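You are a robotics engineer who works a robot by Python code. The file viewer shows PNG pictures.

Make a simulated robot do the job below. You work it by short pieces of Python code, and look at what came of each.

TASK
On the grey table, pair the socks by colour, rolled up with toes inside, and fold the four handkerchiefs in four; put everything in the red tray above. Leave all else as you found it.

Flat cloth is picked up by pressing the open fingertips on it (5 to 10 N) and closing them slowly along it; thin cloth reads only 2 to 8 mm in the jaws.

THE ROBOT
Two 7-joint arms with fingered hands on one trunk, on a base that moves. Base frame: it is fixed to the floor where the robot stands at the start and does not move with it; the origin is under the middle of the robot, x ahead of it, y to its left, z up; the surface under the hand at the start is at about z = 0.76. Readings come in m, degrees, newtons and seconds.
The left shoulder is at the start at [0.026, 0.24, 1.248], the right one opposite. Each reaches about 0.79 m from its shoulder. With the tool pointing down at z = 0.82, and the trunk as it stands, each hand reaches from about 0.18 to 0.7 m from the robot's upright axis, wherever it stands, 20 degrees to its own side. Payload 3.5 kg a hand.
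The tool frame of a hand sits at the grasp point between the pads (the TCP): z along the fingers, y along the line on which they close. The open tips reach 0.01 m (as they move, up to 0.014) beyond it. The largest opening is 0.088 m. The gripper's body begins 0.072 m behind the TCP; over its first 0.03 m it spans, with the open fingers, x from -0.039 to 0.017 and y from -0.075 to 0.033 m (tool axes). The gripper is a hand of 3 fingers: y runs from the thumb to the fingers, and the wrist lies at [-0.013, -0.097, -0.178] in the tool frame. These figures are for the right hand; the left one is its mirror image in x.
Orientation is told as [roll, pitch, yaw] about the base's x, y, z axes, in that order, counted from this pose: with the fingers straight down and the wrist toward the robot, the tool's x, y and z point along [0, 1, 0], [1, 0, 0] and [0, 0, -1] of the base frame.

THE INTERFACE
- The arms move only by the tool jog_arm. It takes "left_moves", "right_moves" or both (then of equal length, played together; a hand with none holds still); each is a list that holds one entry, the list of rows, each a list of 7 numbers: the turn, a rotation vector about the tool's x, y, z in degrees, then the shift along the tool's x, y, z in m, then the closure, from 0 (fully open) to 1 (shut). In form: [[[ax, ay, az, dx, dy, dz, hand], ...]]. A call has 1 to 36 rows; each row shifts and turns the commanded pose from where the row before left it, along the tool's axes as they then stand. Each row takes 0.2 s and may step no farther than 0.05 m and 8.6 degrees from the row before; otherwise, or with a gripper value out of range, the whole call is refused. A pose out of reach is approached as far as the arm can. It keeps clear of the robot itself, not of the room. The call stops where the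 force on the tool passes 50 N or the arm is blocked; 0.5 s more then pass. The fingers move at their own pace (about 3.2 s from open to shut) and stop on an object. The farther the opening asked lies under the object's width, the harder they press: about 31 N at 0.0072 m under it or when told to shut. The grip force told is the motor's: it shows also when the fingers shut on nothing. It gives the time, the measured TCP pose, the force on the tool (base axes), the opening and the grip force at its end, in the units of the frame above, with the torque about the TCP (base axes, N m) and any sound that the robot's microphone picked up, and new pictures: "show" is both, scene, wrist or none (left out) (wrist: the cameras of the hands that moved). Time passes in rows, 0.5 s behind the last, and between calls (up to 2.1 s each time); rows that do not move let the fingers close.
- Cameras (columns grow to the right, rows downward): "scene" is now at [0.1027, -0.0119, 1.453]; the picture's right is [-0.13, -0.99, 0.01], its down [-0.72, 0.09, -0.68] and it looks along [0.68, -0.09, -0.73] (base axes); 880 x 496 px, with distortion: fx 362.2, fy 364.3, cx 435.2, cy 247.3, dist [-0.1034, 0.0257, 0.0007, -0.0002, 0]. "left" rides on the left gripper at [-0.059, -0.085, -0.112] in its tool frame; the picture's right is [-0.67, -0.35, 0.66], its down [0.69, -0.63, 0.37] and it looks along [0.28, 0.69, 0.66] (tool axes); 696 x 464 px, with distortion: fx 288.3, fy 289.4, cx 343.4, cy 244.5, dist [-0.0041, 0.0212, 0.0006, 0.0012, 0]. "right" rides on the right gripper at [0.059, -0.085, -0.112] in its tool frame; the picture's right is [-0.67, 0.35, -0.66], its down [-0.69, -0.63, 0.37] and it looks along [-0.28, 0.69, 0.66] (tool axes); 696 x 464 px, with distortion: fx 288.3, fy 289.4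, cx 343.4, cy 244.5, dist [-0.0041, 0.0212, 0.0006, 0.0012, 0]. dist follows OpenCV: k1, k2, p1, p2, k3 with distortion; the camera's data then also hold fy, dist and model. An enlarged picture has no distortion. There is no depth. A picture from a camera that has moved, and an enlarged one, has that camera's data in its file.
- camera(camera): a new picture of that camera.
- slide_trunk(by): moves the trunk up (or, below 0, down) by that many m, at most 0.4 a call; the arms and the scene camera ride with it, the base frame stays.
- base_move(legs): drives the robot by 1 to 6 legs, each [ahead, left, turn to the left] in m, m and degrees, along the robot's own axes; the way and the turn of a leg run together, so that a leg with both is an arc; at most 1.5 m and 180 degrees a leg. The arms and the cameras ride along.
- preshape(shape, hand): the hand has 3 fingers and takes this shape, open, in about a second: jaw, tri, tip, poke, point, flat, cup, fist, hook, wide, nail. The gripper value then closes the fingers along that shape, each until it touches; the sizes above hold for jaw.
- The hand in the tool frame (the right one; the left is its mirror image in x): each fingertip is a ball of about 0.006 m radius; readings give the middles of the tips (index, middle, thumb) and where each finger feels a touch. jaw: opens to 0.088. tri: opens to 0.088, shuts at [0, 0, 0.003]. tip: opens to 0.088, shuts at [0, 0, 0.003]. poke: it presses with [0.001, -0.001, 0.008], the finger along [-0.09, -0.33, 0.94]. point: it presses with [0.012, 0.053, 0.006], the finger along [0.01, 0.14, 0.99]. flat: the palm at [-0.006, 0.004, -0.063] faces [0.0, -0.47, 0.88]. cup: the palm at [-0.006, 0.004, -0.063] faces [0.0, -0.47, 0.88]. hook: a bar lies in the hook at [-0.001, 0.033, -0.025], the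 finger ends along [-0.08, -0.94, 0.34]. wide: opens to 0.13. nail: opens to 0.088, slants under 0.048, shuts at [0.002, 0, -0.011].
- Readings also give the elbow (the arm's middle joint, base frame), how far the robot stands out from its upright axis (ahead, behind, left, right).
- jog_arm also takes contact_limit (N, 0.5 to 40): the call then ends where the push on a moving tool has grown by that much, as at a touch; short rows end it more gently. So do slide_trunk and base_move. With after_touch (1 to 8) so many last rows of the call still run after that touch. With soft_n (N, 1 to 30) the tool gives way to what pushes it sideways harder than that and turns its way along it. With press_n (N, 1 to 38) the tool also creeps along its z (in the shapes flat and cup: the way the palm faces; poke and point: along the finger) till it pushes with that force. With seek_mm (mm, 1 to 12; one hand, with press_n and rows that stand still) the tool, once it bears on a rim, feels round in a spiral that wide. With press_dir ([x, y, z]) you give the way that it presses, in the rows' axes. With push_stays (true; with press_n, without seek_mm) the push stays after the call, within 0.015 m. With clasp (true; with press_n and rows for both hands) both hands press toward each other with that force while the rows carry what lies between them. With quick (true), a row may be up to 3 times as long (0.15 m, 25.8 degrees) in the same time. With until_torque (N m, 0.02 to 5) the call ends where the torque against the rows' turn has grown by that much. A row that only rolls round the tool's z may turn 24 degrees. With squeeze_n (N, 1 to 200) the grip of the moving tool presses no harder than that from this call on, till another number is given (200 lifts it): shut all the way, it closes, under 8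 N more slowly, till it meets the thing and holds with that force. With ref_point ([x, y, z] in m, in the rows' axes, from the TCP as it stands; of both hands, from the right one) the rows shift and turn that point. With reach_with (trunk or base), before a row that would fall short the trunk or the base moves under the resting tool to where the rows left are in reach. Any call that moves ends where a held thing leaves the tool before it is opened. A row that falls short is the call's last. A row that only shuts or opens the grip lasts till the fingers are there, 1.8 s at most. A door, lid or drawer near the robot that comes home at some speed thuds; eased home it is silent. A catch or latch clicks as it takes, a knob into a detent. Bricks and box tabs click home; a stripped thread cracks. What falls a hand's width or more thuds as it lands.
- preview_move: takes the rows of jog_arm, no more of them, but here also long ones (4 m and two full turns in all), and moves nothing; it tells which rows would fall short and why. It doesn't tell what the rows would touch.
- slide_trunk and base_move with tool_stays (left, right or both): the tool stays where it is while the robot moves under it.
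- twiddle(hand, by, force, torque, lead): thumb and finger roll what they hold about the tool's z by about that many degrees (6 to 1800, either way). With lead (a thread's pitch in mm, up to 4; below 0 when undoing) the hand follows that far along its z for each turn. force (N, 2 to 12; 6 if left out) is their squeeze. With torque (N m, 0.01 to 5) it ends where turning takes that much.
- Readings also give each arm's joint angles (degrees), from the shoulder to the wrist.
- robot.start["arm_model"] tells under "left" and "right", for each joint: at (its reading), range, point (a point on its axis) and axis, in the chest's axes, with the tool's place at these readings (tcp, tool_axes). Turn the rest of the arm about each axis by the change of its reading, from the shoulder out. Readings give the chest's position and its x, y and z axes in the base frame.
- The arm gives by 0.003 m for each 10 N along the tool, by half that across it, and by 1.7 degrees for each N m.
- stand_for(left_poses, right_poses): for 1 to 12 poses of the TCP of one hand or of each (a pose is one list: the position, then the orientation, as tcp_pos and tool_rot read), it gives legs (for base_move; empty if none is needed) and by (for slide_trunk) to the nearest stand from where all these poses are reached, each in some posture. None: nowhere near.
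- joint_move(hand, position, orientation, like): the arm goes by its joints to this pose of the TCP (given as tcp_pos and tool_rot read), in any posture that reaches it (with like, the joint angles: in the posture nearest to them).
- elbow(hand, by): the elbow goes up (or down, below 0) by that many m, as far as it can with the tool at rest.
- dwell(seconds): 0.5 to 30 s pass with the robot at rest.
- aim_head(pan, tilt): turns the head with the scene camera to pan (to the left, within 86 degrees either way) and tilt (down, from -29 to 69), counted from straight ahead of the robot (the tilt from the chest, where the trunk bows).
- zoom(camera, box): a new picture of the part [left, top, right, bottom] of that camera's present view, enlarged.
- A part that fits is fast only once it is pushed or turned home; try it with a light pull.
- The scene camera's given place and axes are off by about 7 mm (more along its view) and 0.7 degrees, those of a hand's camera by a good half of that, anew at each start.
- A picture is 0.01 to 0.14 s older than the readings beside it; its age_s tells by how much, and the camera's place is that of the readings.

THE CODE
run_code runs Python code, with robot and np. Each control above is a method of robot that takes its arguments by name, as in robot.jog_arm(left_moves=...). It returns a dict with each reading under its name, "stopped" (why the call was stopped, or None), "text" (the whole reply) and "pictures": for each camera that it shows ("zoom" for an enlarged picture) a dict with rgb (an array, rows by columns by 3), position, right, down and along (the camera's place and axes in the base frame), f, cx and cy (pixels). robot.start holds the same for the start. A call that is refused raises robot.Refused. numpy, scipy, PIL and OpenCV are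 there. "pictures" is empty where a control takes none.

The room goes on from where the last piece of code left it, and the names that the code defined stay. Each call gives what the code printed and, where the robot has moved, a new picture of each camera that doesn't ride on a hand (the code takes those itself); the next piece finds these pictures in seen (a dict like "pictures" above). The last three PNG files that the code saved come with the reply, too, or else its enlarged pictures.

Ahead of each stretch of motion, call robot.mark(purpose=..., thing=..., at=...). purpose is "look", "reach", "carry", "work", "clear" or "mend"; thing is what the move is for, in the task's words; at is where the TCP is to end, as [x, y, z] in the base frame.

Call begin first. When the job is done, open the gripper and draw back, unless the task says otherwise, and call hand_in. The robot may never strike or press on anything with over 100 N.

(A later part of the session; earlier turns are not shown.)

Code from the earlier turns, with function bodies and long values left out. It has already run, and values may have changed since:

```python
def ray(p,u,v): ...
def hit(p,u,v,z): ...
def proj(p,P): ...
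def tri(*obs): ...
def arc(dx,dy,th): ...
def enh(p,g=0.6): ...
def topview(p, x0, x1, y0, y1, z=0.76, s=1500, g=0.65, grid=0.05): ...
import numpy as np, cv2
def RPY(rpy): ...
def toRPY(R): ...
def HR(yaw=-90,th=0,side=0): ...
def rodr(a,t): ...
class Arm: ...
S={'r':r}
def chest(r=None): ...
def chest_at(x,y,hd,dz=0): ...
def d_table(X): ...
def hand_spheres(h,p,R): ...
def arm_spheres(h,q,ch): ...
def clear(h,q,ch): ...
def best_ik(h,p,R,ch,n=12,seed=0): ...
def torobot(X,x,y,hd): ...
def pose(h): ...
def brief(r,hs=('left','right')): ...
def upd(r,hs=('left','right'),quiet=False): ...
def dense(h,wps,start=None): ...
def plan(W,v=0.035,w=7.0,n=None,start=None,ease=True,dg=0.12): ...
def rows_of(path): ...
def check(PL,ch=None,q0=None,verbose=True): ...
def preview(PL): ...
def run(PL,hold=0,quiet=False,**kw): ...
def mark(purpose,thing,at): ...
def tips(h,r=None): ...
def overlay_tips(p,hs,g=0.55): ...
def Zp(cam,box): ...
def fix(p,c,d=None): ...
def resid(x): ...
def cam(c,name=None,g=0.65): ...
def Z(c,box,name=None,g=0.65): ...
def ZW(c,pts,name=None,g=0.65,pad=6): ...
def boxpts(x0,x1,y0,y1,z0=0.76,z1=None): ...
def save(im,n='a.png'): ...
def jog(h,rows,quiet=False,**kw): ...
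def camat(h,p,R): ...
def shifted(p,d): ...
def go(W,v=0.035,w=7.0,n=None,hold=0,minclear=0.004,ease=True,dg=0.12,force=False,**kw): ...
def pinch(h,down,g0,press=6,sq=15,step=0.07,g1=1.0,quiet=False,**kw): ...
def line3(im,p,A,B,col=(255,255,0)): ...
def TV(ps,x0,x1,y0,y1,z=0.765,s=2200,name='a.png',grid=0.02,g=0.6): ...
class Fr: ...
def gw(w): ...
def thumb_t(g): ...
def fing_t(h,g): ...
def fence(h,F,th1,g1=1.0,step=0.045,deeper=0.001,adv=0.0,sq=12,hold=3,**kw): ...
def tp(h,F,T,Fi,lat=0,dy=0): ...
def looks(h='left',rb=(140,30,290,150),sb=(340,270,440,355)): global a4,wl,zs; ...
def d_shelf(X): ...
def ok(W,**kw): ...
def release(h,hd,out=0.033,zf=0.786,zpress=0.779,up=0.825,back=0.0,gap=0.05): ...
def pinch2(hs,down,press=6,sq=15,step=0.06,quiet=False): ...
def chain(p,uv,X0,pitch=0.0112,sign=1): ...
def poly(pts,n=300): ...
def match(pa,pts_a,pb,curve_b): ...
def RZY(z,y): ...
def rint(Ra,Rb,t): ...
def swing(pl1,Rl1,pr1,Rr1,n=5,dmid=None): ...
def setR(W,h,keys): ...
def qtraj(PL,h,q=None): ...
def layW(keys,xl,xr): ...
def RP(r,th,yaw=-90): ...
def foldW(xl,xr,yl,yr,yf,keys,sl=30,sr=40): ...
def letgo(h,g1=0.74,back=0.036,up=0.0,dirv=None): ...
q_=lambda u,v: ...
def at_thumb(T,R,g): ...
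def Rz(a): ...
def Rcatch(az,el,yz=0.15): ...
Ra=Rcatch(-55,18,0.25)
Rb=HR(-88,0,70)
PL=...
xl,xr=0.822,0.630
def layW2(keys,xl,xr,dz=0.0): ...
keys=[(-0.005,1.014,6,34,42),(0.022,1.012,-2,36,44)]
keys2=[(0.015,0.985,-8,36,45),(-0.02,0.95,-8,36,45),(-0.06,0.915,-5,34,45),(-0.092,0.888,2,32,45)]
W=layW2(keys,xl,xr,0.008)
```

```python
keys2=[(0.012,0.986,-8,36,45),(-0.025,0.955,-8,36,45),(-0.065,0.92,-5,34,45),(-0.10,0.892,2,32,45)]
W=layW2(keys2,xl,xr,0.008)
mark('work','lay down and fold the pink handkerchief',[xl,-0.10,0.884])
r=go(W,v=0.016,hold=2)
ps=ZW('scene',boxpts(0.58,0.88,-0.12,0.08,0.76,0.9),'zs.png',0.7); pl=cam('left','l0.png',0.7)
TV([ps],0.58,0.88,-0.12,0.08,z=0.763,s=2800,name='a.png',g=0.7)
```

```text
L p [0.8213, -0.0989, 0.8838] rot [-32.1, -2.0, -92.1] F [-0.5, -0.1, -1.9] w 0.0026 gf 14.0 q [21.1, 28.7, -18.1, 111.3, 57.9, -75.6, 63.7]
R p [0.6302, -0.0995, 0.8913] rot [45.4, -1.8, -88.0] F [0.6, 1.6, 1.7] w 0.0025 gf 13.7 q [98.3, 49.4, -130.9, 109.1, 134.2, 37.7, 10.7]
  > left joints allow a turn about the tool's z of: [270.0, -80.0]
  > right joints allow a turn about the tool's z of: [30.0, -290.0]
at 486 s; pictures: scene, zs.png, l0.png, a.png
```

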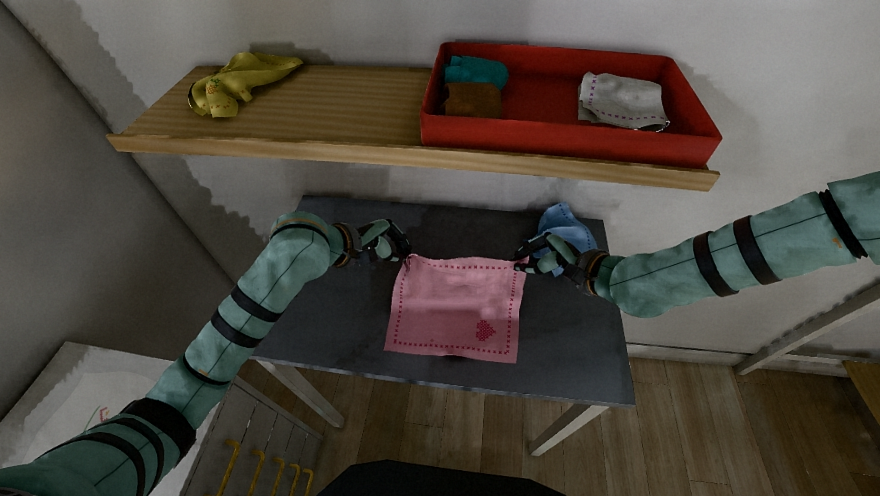

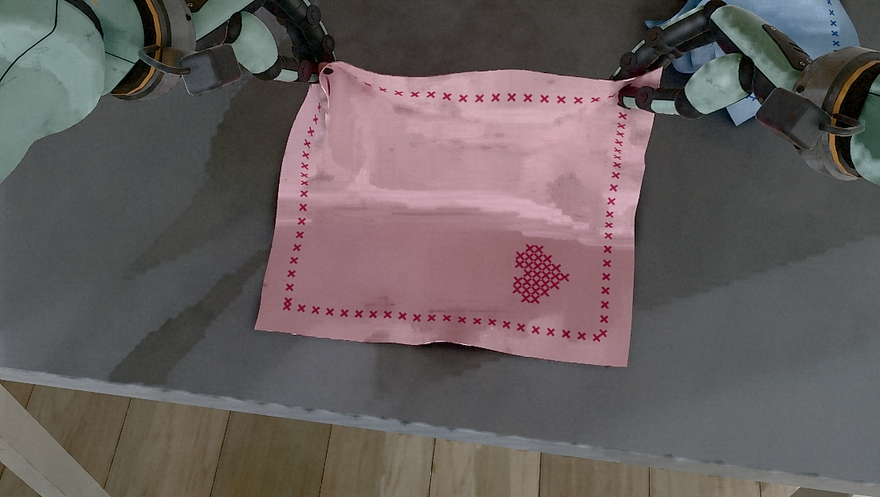

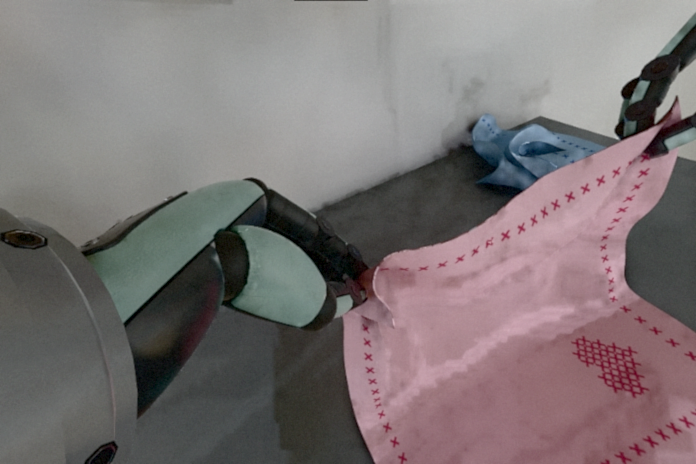

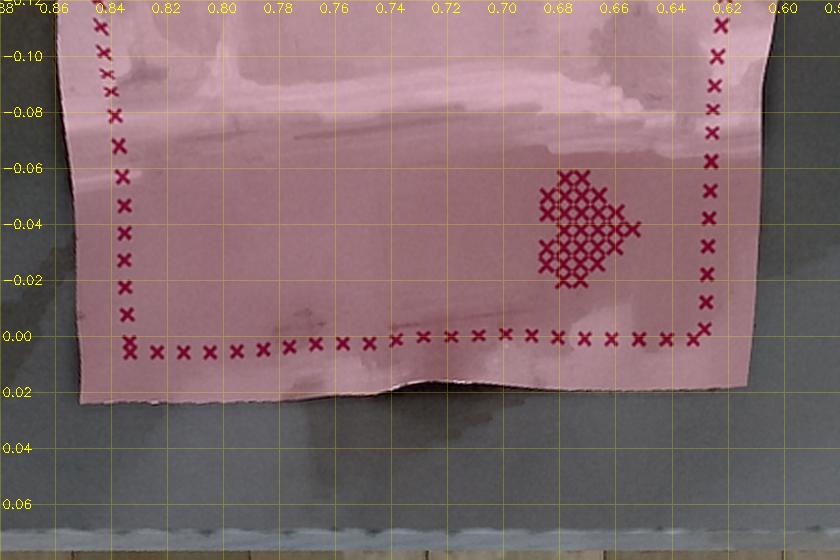

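```python
keys=[(-0.1,0.872,8),(0.22,0.864,18),(0.55,0.846,28),(0.82,0.82,35),(0.96,0.796,38),(1.0,0.784,38)]
W=foldW(0.823,0.630,-0.003,0.000,-0.093,keys,sl=30,sr=34)
W['left']=[(w[0]-[0,0,dz],RP(-s,k[2]-d),None) for w,s,k,d,dz in zip(W['left'],[30,28,26,23,20,20],keys,[0,0,0,1,3,3],[0.007,0.006,0.004,0.002,0,0])]
print(ok(W,v=0.016)); PL=plan(W,v=0.016); _=check(PL)
mark('work','fold the pink handkerchief in half',[0.823,-0.003,0.784])
r=go(W,v=0.016,hold=2)
ps=ZW('scene',boxpts(0.58,0.88,-0.13,0.07,0.76,0.8),'zs.png',0.7); pl=cam('left','l0.png',0.7); pr=cam('right','r0.png',0.7)
```

```text
Traceback (most recent call last):
  File "code208", line 3, in <module>
    W['left']=[(w[0]-[0,0,dz],RP(-s,k[2]-d),None) for w,s,k,d,dz in zip(W['left'],[30,28,26,23,20,20],keys,[0,0,0,1,3,3],[0.007,0.006,0.004,0.002,0,0])]
                ~~~~^~~~~~~~~
TypeError: unsupported operand type(s) for -: 'tuple' and 'list'
at 486 s; pictures: none, as the robot has not moved
```

```python
W=foldW(0.823,0.630,-0.003,0.000,-0.093,keys,sl=30,sr=34)
W['left']=[(np.array(w[0])-[0,0,dz],RP(-s,k[2]-d),None) for w,s,k,d,dz in zip(W['left'],[30,28,26,23,20,20],keys,[0,0,0,1,3,3],[0.007,0.006,0.004,0.002,0,0])]
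print(ok(W,v=0.016)); PL=plan(W,v=0.016); _=check(PL)
mark('work','fold the pink handkerchief in half',[0.823,-0.003,0.784])
r=go(W,v=0.016,hold=2)
ps=ZW('scene',boxpts(0.58,0.88,-0.13,0.07,0.76,0.8),'zs.png',0.7); pl=cam('left','l0.png',0.7); pr=cam('right','r0.png',0.7)
```

```text
(True, 0.011, 'every row is in reach')
left rows 13 clear shelf/table/wall [0.062 0.019 0.233] at [ 0 13  0] ikerr 0.0001 qend [-15.  12. -22. 112.  -8. -16.  37.]
right rows 13 clear shelf/table/wall [0.07  0.011 0.232] at [ 0 13  0] ikerr 0.0001 qend [  74.   26. -142.  105.  100.  118.  -48.]
arm-arm 0.145 at 13
L p [0.823, -0.0029, 0.7841] rot [-20.3, -34.8, -89.9] F [-2.0, 0.0, -2.0] w 0.0026 gf 14.2 q [-15.3, 12.4, -22.2, 111.8, -7.0, -16.6, 37.3]
R p [0.63, 0.0004, 0.7844] rot [34.0, -37.9, -90.0] F [0.2, 0.1, 2.3] w 0.0025 gf 14.2 q [62.8, 36.8, -125.8, 105.8, 97.6, 100.8, -50.8]
  > left joints allow a turn about the tool's z of: [180.0, -20.0]
  > right joints allow a turn about the tool's z of: [210.0, -360.0]
at 495 s; pictures: scene, zs.png, l0.png, r0.png
```

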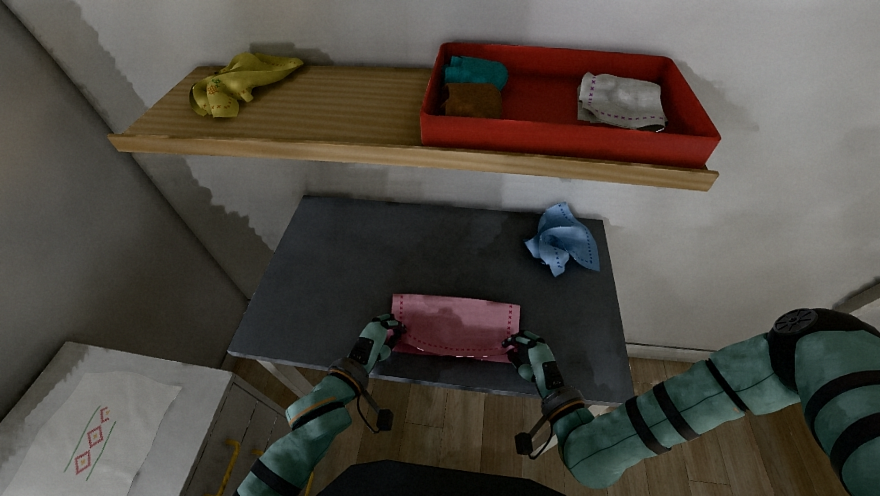

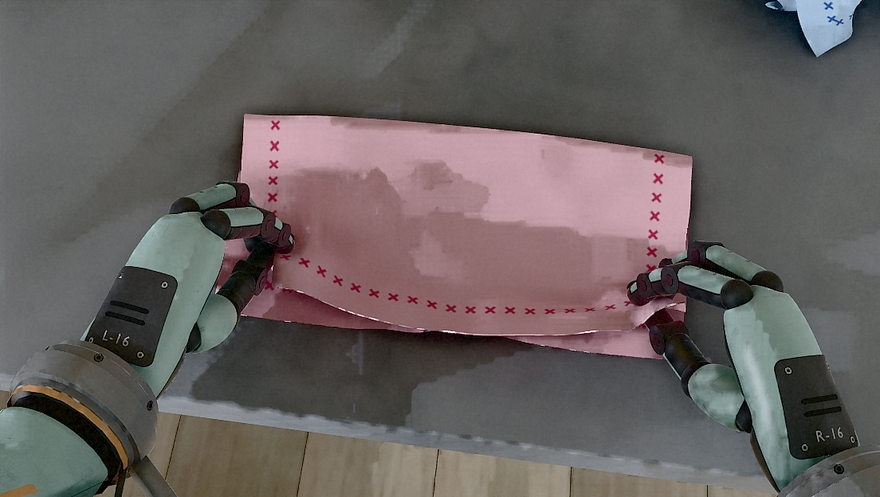

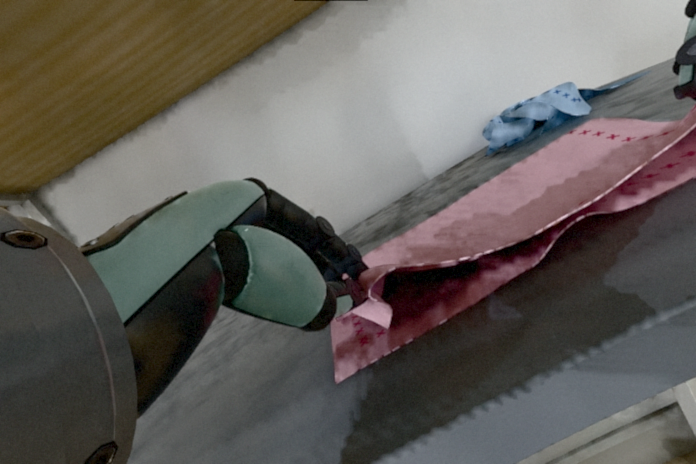

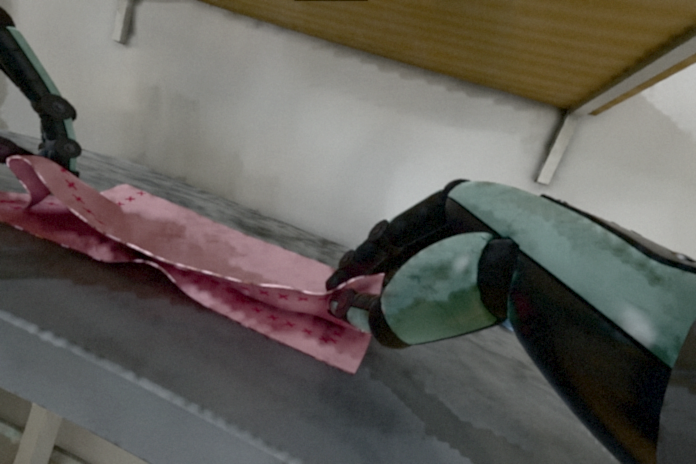

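```python
for (u_,v_) in [(393,297),(470,309),(550,311)]: print(hit(ps,u_,v_,0.77))
for (u_,v_) in [(244,114),(692,156)]: print('fold',hit(ps,u_,v_,0.775))
W={h:letgo(h) for h in ('left','right')}
# left: rise a little while opening so that the tucked tip can spring out
W['left']=[(w[0]+np.array([0.002,0.002,dz]),w[1],w[2]) for w,dz in zip(letgo('left',back=0.042,dirv=(0.62,0.78,0)),[0.004,0.002,0.0])]
W['right']=[(w[0]+np.array([0,0.001,0]),w[1],w[2]) for w in W['right']]
print(ok(W,v=0.012,dg=0.09))
mark('clear','pink handkerchief',W['left'][-1][0].tolist())
r=go(W,v=0.011,dg=0.09,hold=1,ease=False)
ps=ZW('scene',boxpts(0.58,0.88,-0.13,0.07,0.76,0.8),'zs.png',0.7); pl=cam('left','l0.png',0.7)
TV([ps],0.58,0.88,-0.12,0.06,z=0.766,s=2800,name='a.png',g=0.7)
```

```text
[0.7584 0.007  0.77  ]
[0.7188 0.0083 0.77  ]
[0.6786 0.0042 0.77  ]
fold [ 0.8558 -0.0871  0.775 ]
fold [ 0.6076 -0.0917  0.775 ]
(True, 0.011, 'every row is in reach')
L p [0.8511, 0.0239, 0.7922] rot [-20.3, -34.7, -89.9] F [-1.4, -2.4, -2.4] w 0.0302 gf 0.0 q [-20.3, 17.7, -21.0, 117.0, -4.9, -15.1, 37.8]
R p [0.613, 0.0257, 0.7912] rot [34.0, -37.9, -90.0] F [-0.5, -0.1, 1.5] w 0.0291 gf 0.1 q [60.3, 40.7, -126.1, 110.7, 92.5, 103.2, -54.5]
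  > left joints allow a turn about the tool's z of: [170.0, -20.0]
  > right joints allow a turn about the tool's z of: [220.0, -360.0]
at 500 s; pictures: scene, zs.png, l0.png, a.png
```

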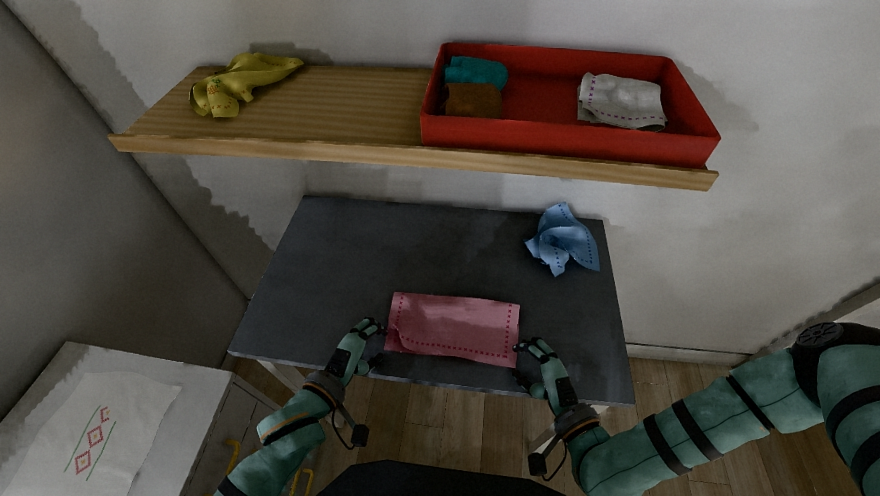

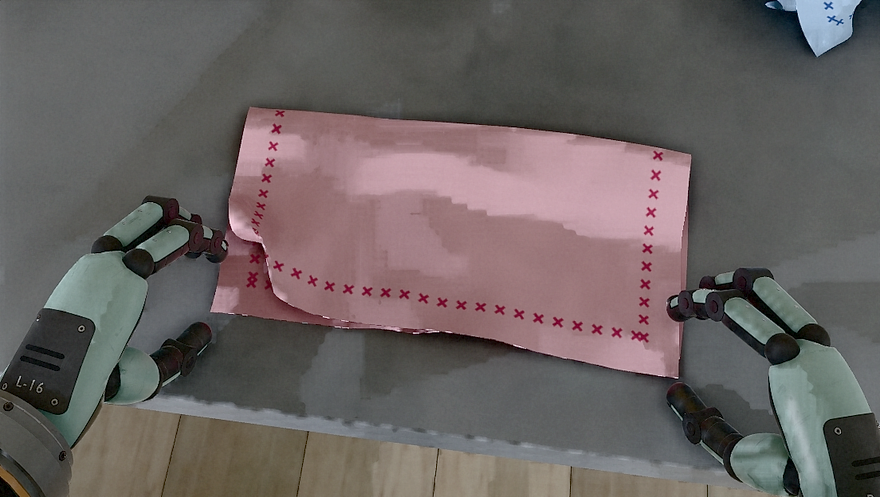

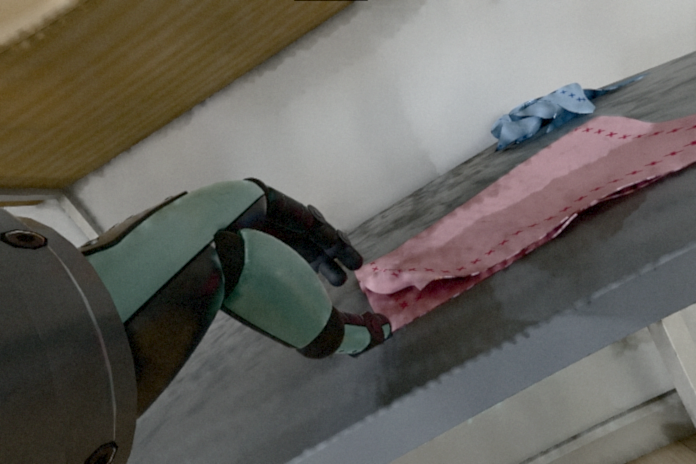

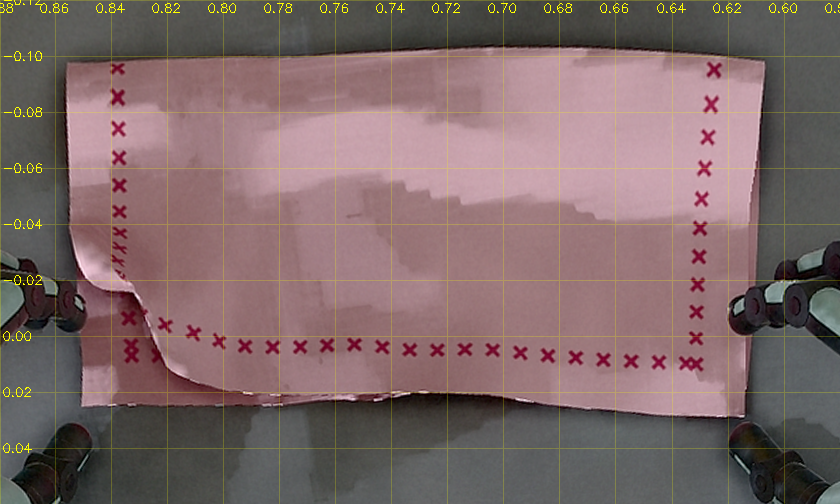

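```python
zl=Z('left',[340,240,480,340],'zl.png',0.6); zs=ZW('scene',boxpts(0.79,0.87,-0.05,0.035,0.76,0.79),'zs.png',0.6); zr=ZW('right',boxpts(0.78,0.86,-0.05,0.03,0.76,0.79),'zr.png',0.6)
```

```text
at 500 s; pictures: zl.png, zs.png, zr.png
```

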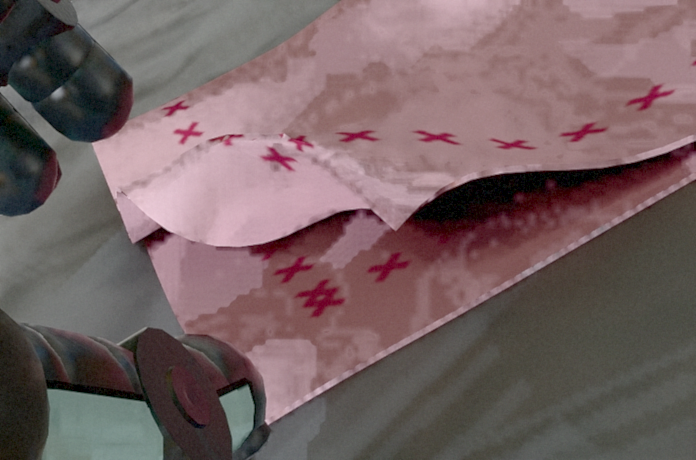

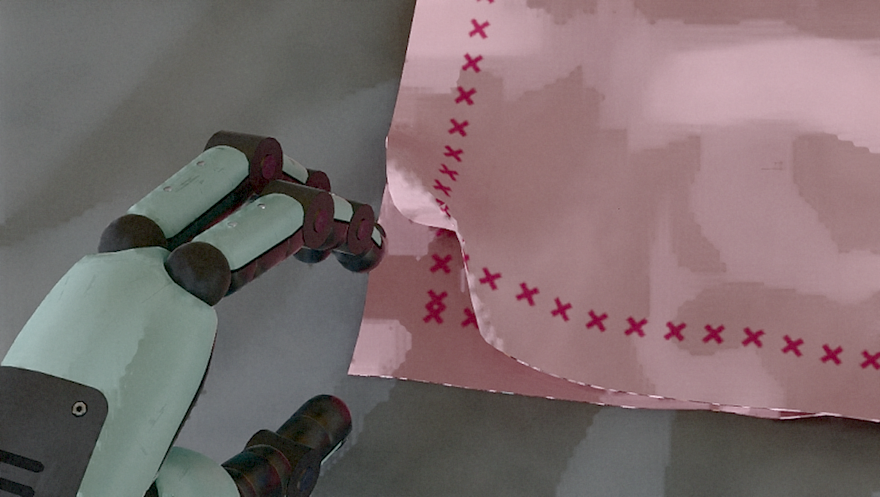

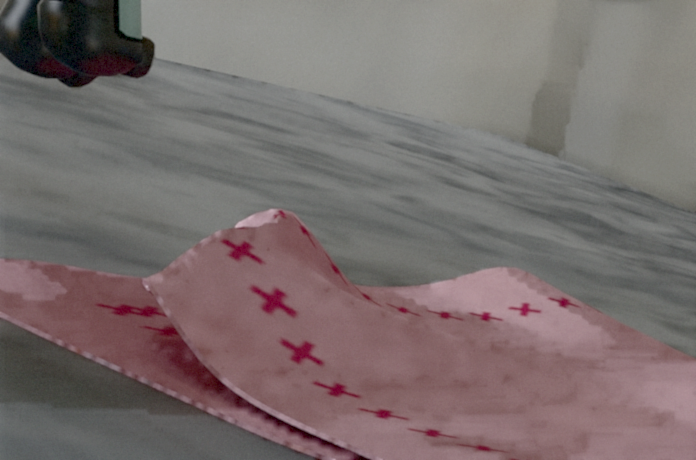

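```python
cx_,cy_=0.7318,-0.033
W={'left':[((0.85,0.022,0.822),RP(-18,28,-100),0.6),((0.795,-0.005,0.835),RP(-8,12,-142),0.5),((cx_+0.002,cy_+0.001,0.806),HR(-177,1),0.45),((cx_,cy_,0.781),HR(-180,-0.2),0.45)],
   'right':[((0.60,0.028,0.82),RP(30,32,-84),0.64),((0.56,0.02,0.85),RP(18,20,-66),0.62),((0.525,0.0,0.86),RP(8,12,-54),0.6),((0.51,-0.01,0.86),RP(4,10,-50),0.6)]}
print(ok(W)); PL=plan(W); _=check(PL); print(qtraj(PL,'left').round(0)[::3])
mark('reach','middle of the folded pink handkerchief',[cx_,cy_,0.781])
r=go(W,hold=1)
print(tips('left'))
ps=ZW('scene',boxpts(0.58,0.88,-0.13,0.07,0.76,0.8),'zs.png',0.7); pl=cam('left','l0.png',0.7); pr=cam('right','r0.png',0.7)
```

```text
(True, 0.024, 'every row is in reach')
left rows 16 clear shelf/table/wall [0.058 0.034 0.264] at [14  0 16] ikerr 0.0001 qend [ 60.  38. -78.  89. 100. -47. -27.]
right rows 16 clear shelf/table/wall [0.132 0.024 0.324] at [16  0 16] ikerr 0.0002 qend [ 103.   63. -145.  124.  129.   36.  -45.]
arm-arm 0.178 at 14
[[-20.  18. -21. 117.  -5. -15.  38.]
 [ -8.  39. -28. 125.  17. -33.  44.]
 [ 14.  53. -42. 123.  37. -37.  39.]
 [ 39.  57. -61. 116.  62. -37.  24.]
 [ 56.  49. -73. 105.  83. -39.  -1.]
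 [ 60.  40. -78.  91.  99. -46. -23.]]
L p [0.7325, -0.0334, 0.7807] rot [0.2, 0.7, -179.8] F [-1.5, 0.3, -1.8] w 0.0475 gf 0.0 q [57.6, 38.4, -74.4, 90.1, 97.0, -49.9, -23.9]
R p [0.5091, -0.0089, 0.8615] rot [3.8, -9.9, -49.9] F [1.9, 1.4, 0.1] w 0.0348 gf 0.0 q [97.6, 69.3, -136.9, 125.5, 139.0, 31.3, -57.3]
  > left joints allow a turn about the tool's z of: [220.0, -140.0]
  > right joints allow a turn about the tool's z of: [40.0, -20.0]
[[ 0.7021 -0.028   0.7769]
 [ 0.7031 -0.0427  0.7784]
 [ 0.7634 -0.0337  0.7791]]
at 504 s; pictures: scene, zs.png, l0.png, r0.png
```

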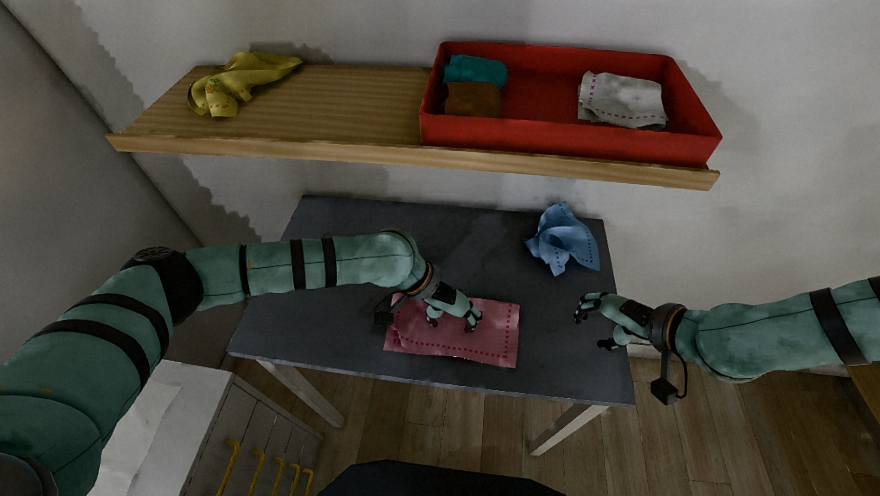

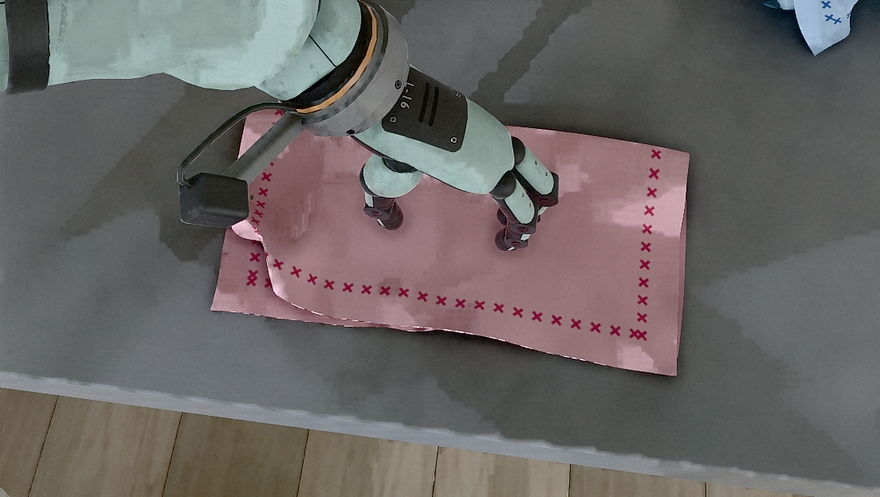

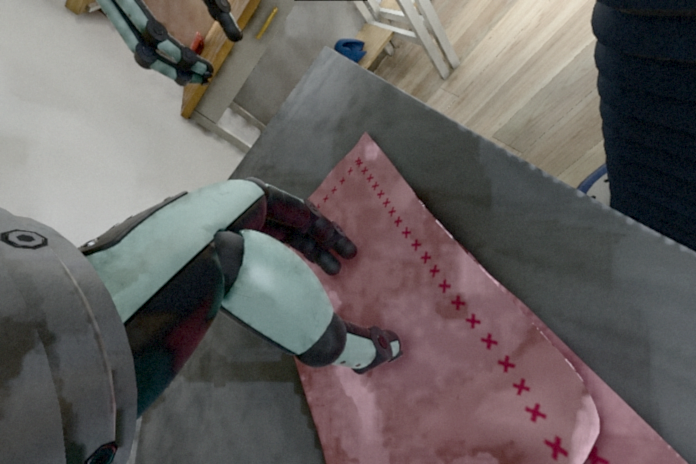

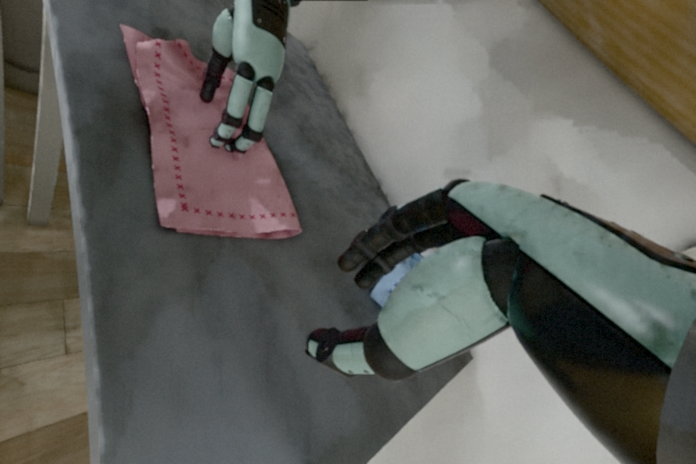

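```python
mark('work','fold the pink handkerchief in four',[cx_,cy_,0.771])
g0=0.45; n=10
rows=[[-1.3,0,0,0,0,0.005,g0],[0,0,0,0,0,0.003,g0]]+[[0,0,0,0,0,0,g0]]*4+[[-0.25,0,0,0,0,0,g0+(1-g0)*(i+1)/n] for i in range(n)]+[[0,0,0,0,0,0,1]]*2
r=jog('left',rows,press_n=7,squeeze_n=12)
print(tips('left'))
ps=ZW('scene',boxpts(0.58,0.88,-0.13,0.07,0.76,0.8),'zs.png',0.7); pr=Z('right',[80,0,340,250],'r0.png',0.7)
```

```text
L p [0.7314, -0.033, 0.7696] rot [0.1, -3.5, -179.8] F [0.3, -1.2, 7.2] w 0.0101 gf 11.9 q [53.8, 37.8, -71.8, 87.5, 100.4, -47.3, -32.4]
  > left joints allow a turn about the tool's z of: [210.0, -130.0]
[[ 0.7236 -0.028   0.7676]
 [ 0.7224 -0.0424  0.7687]
 [ 0.7377 -0.0318  0.7693]]
at 508 s; pictures: scene, zs.png, r0.png
```

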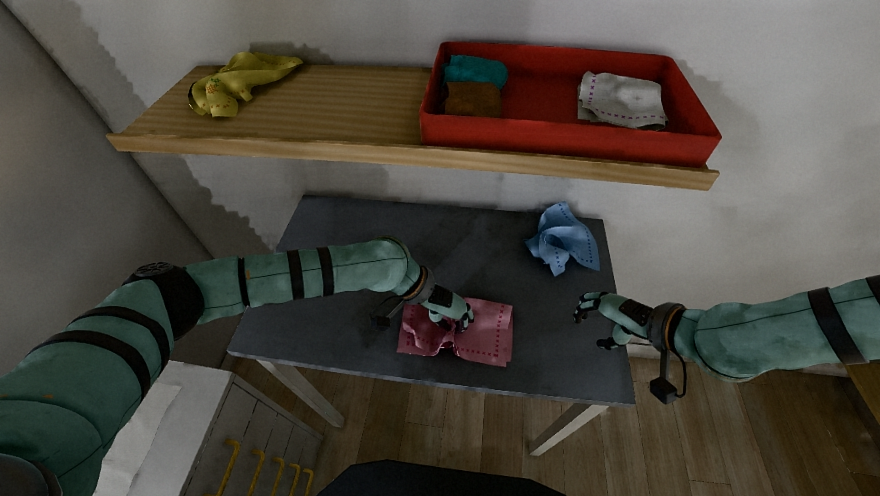

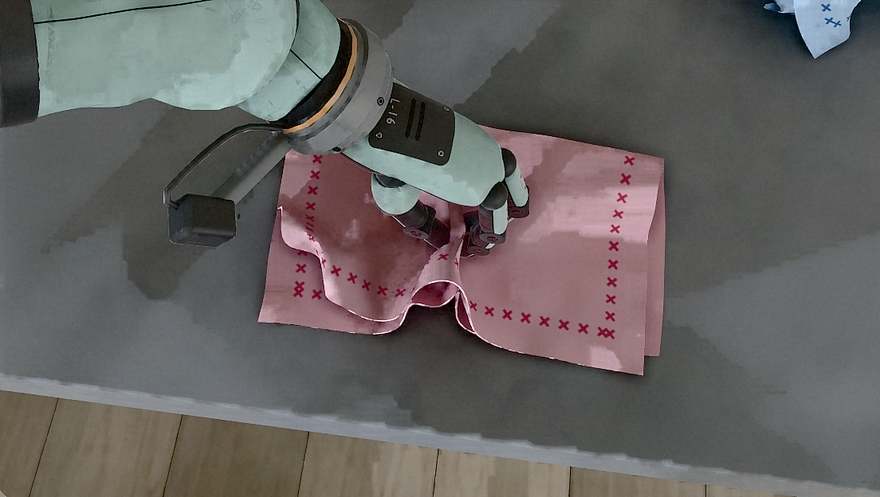

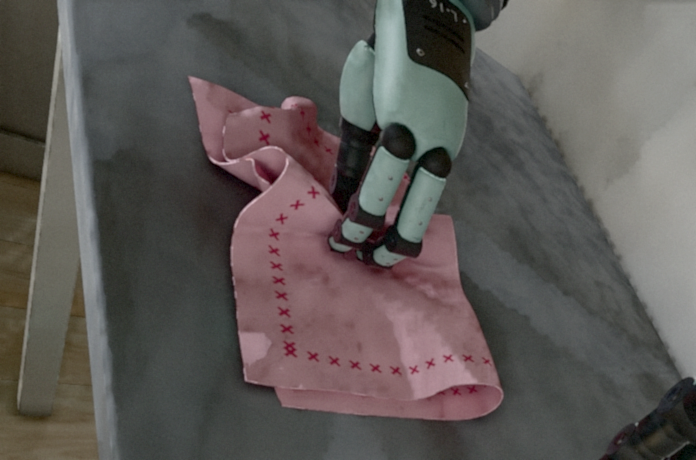

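```python
W={'left':[((0.7314,-0.03,0.80),HR(-180,3),None),((0.735,-0.015,0.90),HR(-165,6),None),((0.74,-0.02,0.95),HR(-140,10),None)]}
print(ok(W,v=0.022))
mark('carry','folded pink handkerchief',[0.74,-0.02,0.95])
r=go(W,v=0.022,hold=3)
ps=ZW('scene',boxpts(0.66,0.82,-0.09,0.06,0.82,0.96),'zs.png',0.7); pl=cam('left','l0.png',0.7); pr=cam('right','r0.png',0.7)
```

```text
(True, 0.042, 'every row is in reach')
L p [0.7404, -0.0193, 0.9462] rot [0.2, -10.1, -140.2] F [-0.8, -0.9, -1.8] w 0.0048 gf 12.3 q [56.7, 52.9, -60.6, 128.6, 59.2, -65.6, 58.0]
  > left joints allow a turn about the tool's z of: [280.0, -70.0]
at 512 s; pictures: scene, zs.png, l0.png, r0.png
```

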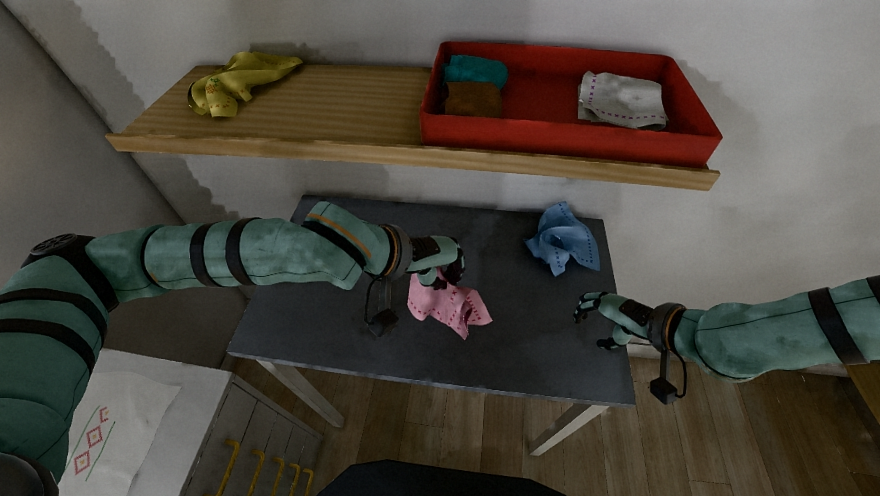

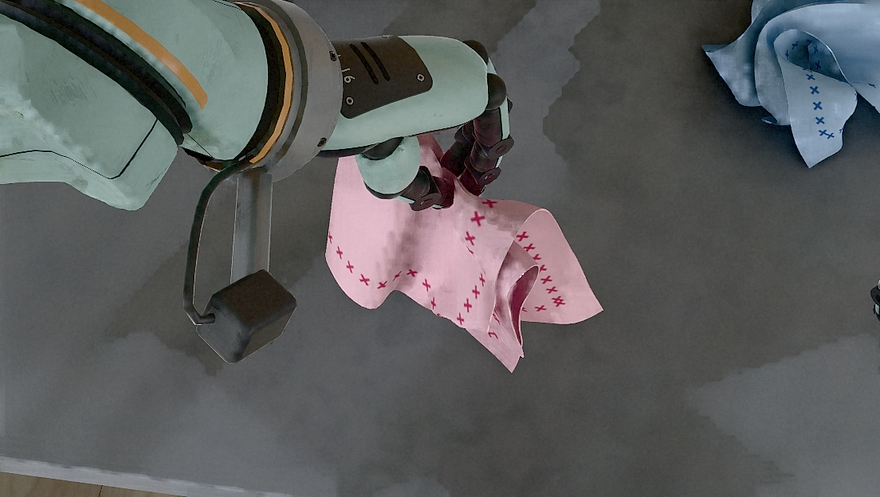

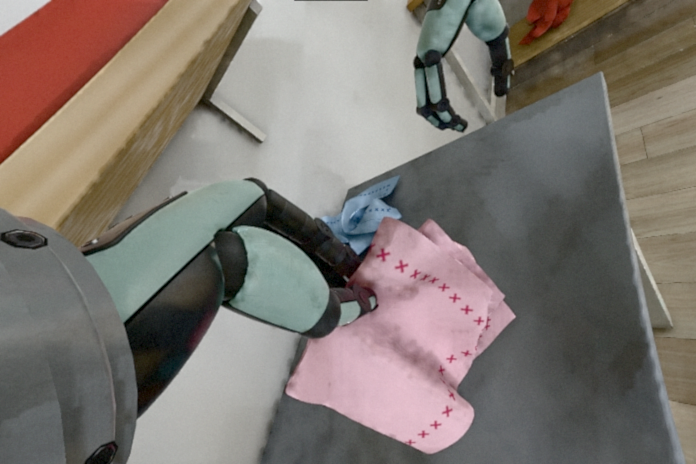

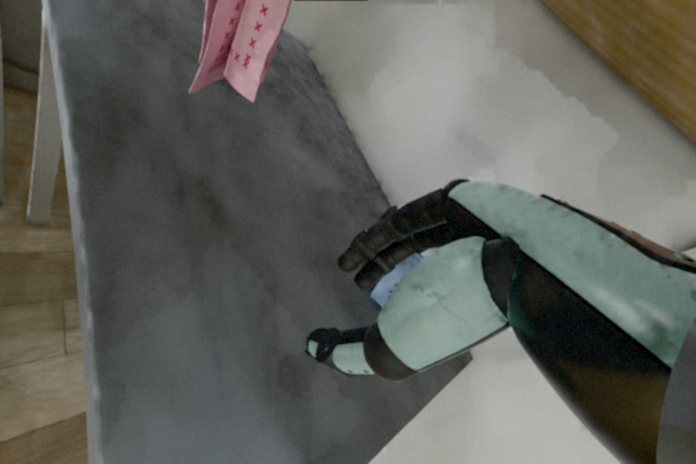

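```python
zl=Z('left',[400,260,540,400],'zl.png',0.8); zs=ZW('scene',boxpts(0.69,0.75,0.0,0.05,0.84,0.89),'zs.png',0.8); zr=Z('right',[160,0,320,110],'zr.png',0.8)
```

```text
at 512 s; pictures: zl.png, zs.png, zr.png
```

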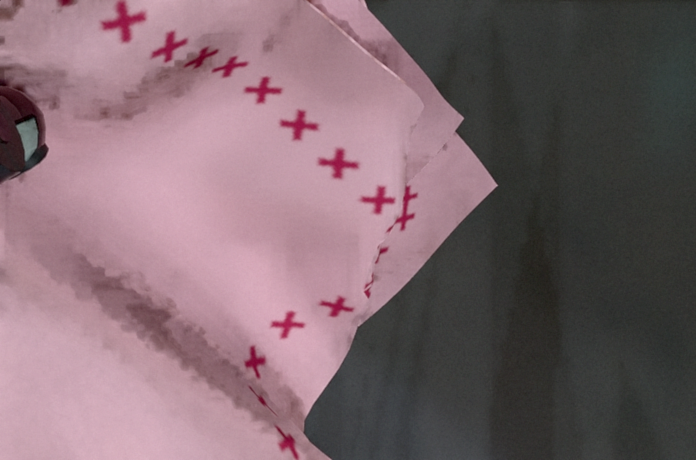

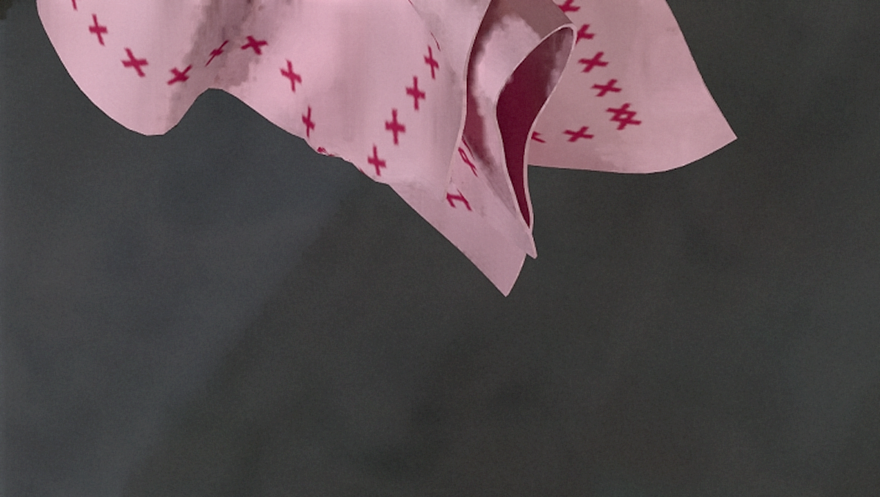

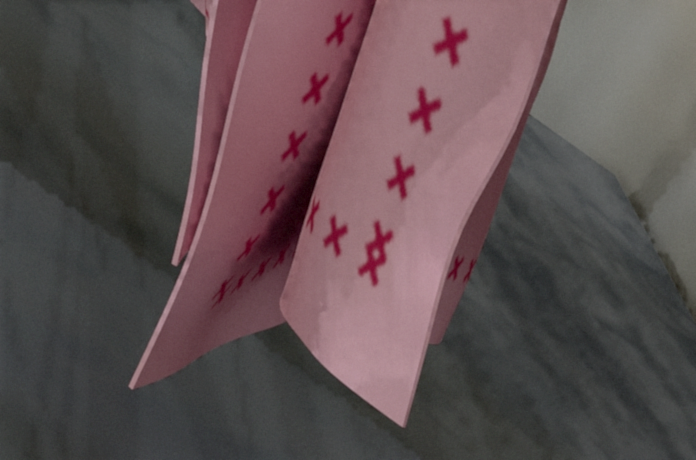

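```python
W={'left':[((0.752,0.05,0.925),HR(-110,2),None),((0.76,0.098,0.875),HR(-92,-8),None),((0.76,0.085,0.835),HR(-90,-12),None),((0.76,0.04,0.808),HR(-90,-18),None),((0.76,-0.035,0.786),HR(-90,-26),None)],
   'right':[((0.52,0.0,0.858),RP(4,12,-50),0.6),((0.535,0.02,0.85),RP(4,16,-48),0.6),((0.56,0.04,0.84),RP(3,21,-45),0.6),((0.59,0.06,0.825),RP(2,26,-42),0.62),((0.63,0.08,0.81),RP(0,30,-40),0.65)]}
print(ok(W,v=0.022)); PL=plan(W,v=0.022); _=check(PL)
mark('mend','tucked corner of the pink handkerchief',[0.76,-0.035,0.786])
r=go(W,v=0.022,hold=2)
ps=ZW('scene',boxpts(0.62,0.84,-0.06,0.10,0.76,0.8),'zs.png',0.7); pl=cam('left','l0.png',0.7); pr=cam('right','r0.png',0.7)
```

```text
(True, 0.059, 'every row is in reach')
left rows 17 clear shelf/table/wall [0.062 0.059 0.267] at [17 17 17] ikerr 0.0001 qend [  53.   30.  -63.   93.   75. -101.  100.]
right rows 17 clear shelf/table/wall [0.131 0.073 0.325] at [ 0 16  0] ikerr 0.0001 qend [  66.   52. -124.  126.  108.   66.  -79.]
arm-arm 0.084 at 14
L p [0.7606, -0.0353, 0.7865] rot [0.1, 26.1, -90.1] F [0.2, -1.0, -2.0] w 0.0047 gf 11.8 q [52.8, 29.9, -63.5, 93.6, 75.8, -101.0, 99.8]
R p [0.6301, 0.0798, 0.8102] rot [-0.2, -30.0, -40.3] F [0.0, -0.6, 1.6] w 0.032 gf 0.0 q [63.8, 52.9, -120.6, 126.6, 109.3, 64.6, -81.6]
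  > left joints allow a turn about the tool's z of: [120.0, -90.0]
  > right joints allow a turn about the tool's z of: [270.0, -150.0]
at 516 s; pictures: scene, zs.png, l0.png, r0.png
```

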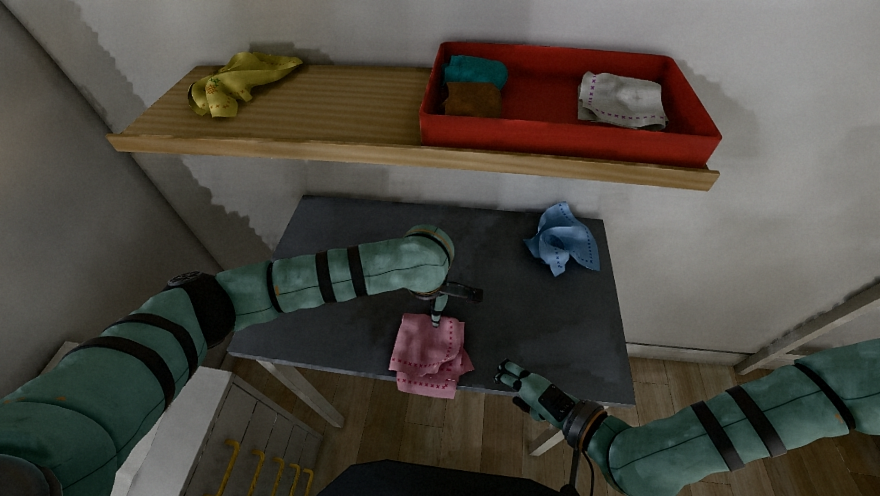

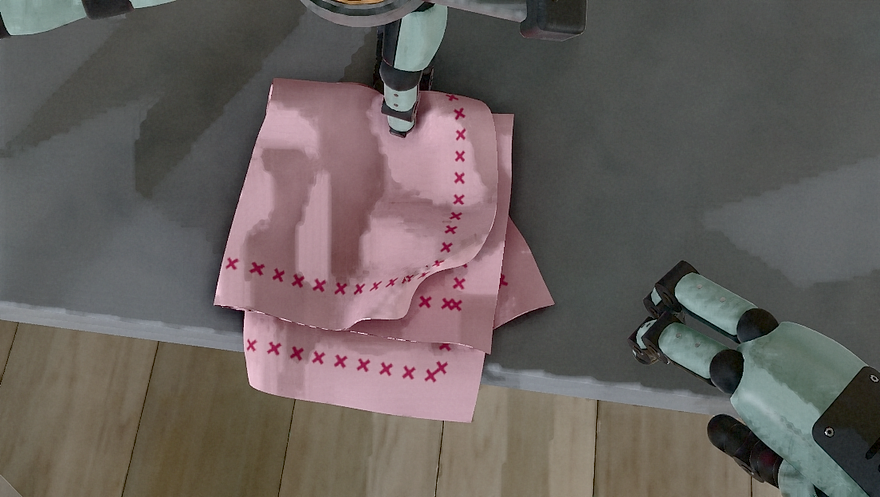

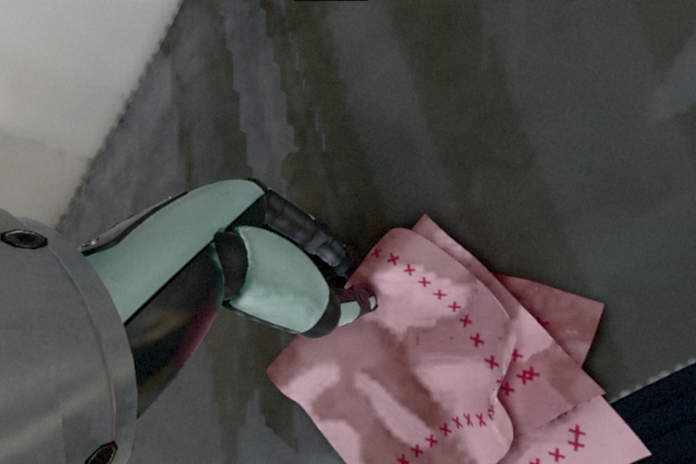

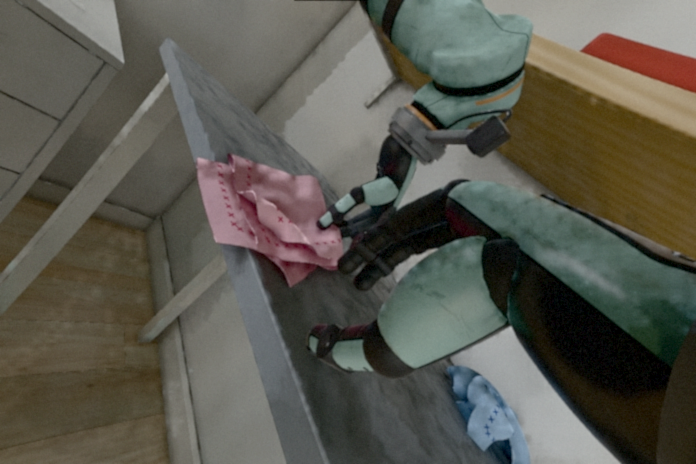

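```python
print('2nd',tri((ps,452,305),(pl,527,377)),'3rd',tri((ps,436,371),(pl,576,437)),'4th tip',tri((ps,554,304),(pl,604,303)),'2nd tip',tri((ps,490,353),(pl,605,394)),'3rd tip',tri((ps,472,421),(pl,651,456)))
zr=Z('right',[180,140,370,300],'zr.png',0.7); zl=Z('left',[420,270,660,464],'zl.png',0.7)
```

```text
2nd (array([0.7298, 0.0434, 0.7588]), [0.0009, 0.0009]) 3rd (array([0.733 , 0.0721, 0.7566]), [0.0003, 0.0003]) 4th tip (array([0.684 , 0.0361, 0.7558]), [0.0002, 0.0002]) 2nd tip (array([0.7108, 0.0625, 0.7597]), [0.0005, 0.0005]) 3rd tip (array([0.7159, 0.0894, 0.7525]), [0.0008, 0.0008])
at 516 s; pictures: zr.png, zl.png
```

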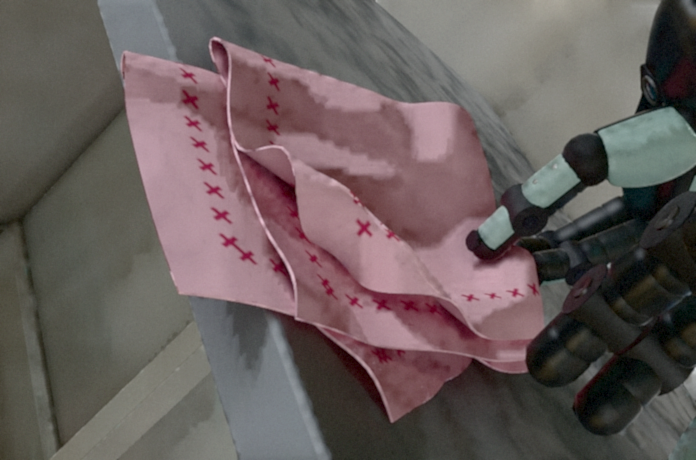

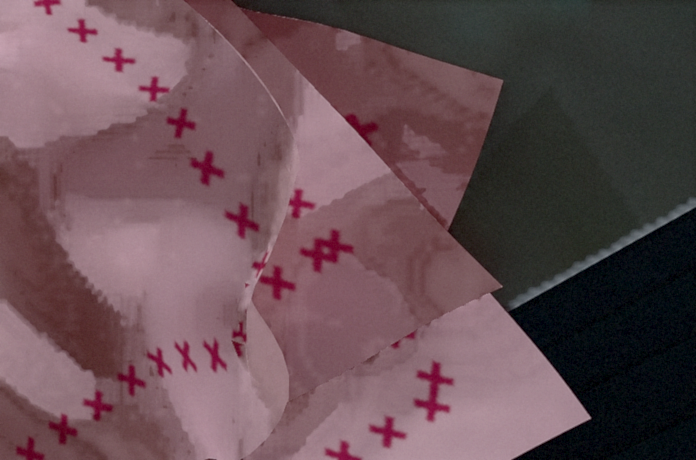

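```python
R1=HR(-80,45); g0=0.62
W={'right':[((0.70,0.10,0.80),HR(-60,38),0.64),at_thumb((0.762,0.098,0.776),R1,g0)]}
print(ok(W,v=0.025)); _=check(plan(W,v=0.025))
mark('mend','tucked corner of the pink handkerchief',W['right'][-1][0].tolist())
r=go(W,v=0.025,hold=1)
print(tips('right'))
zr=Z('right',[200,190,440,380],'zr.png',0.55); zl=Z('left',[420,270,696,464],'zl.png',0.7); zs=ZW('scene',boxpts(0.69,0.82,-0.02,0.10,0.76,0.8),'zs.png',0.7)
```

```text
(True, 0.073, 'every row is in reach')
right rows 8 clear shelf/table/wall [0.205 0.073 0.429] at [0 0 0] ikerr 0.0001 qend [  30.   11.  -96.   98.   83.  113. -120.]
arm-arm 0.096 at 8
R p [0.7652, 0.0843, 0.7943] rot [0.0, -44.9, -79.7] F [-0.1, 0.0, 1.3] w 0.0334 gf 0.1 q [29.7, 11.5, -95.7, 98.6, 83.3, 111.6, -120.0]
  > right joints allow a turn about the tool's z of: [50.0, -110.0]
[[0.7734 0.0663 0.8083]
 [0.7588 0.0644 0.8078]
 [0.7621 0.0991 0.7771]]
at 518 s; pictures: scene, zr.png, zl.png, zs.png
```

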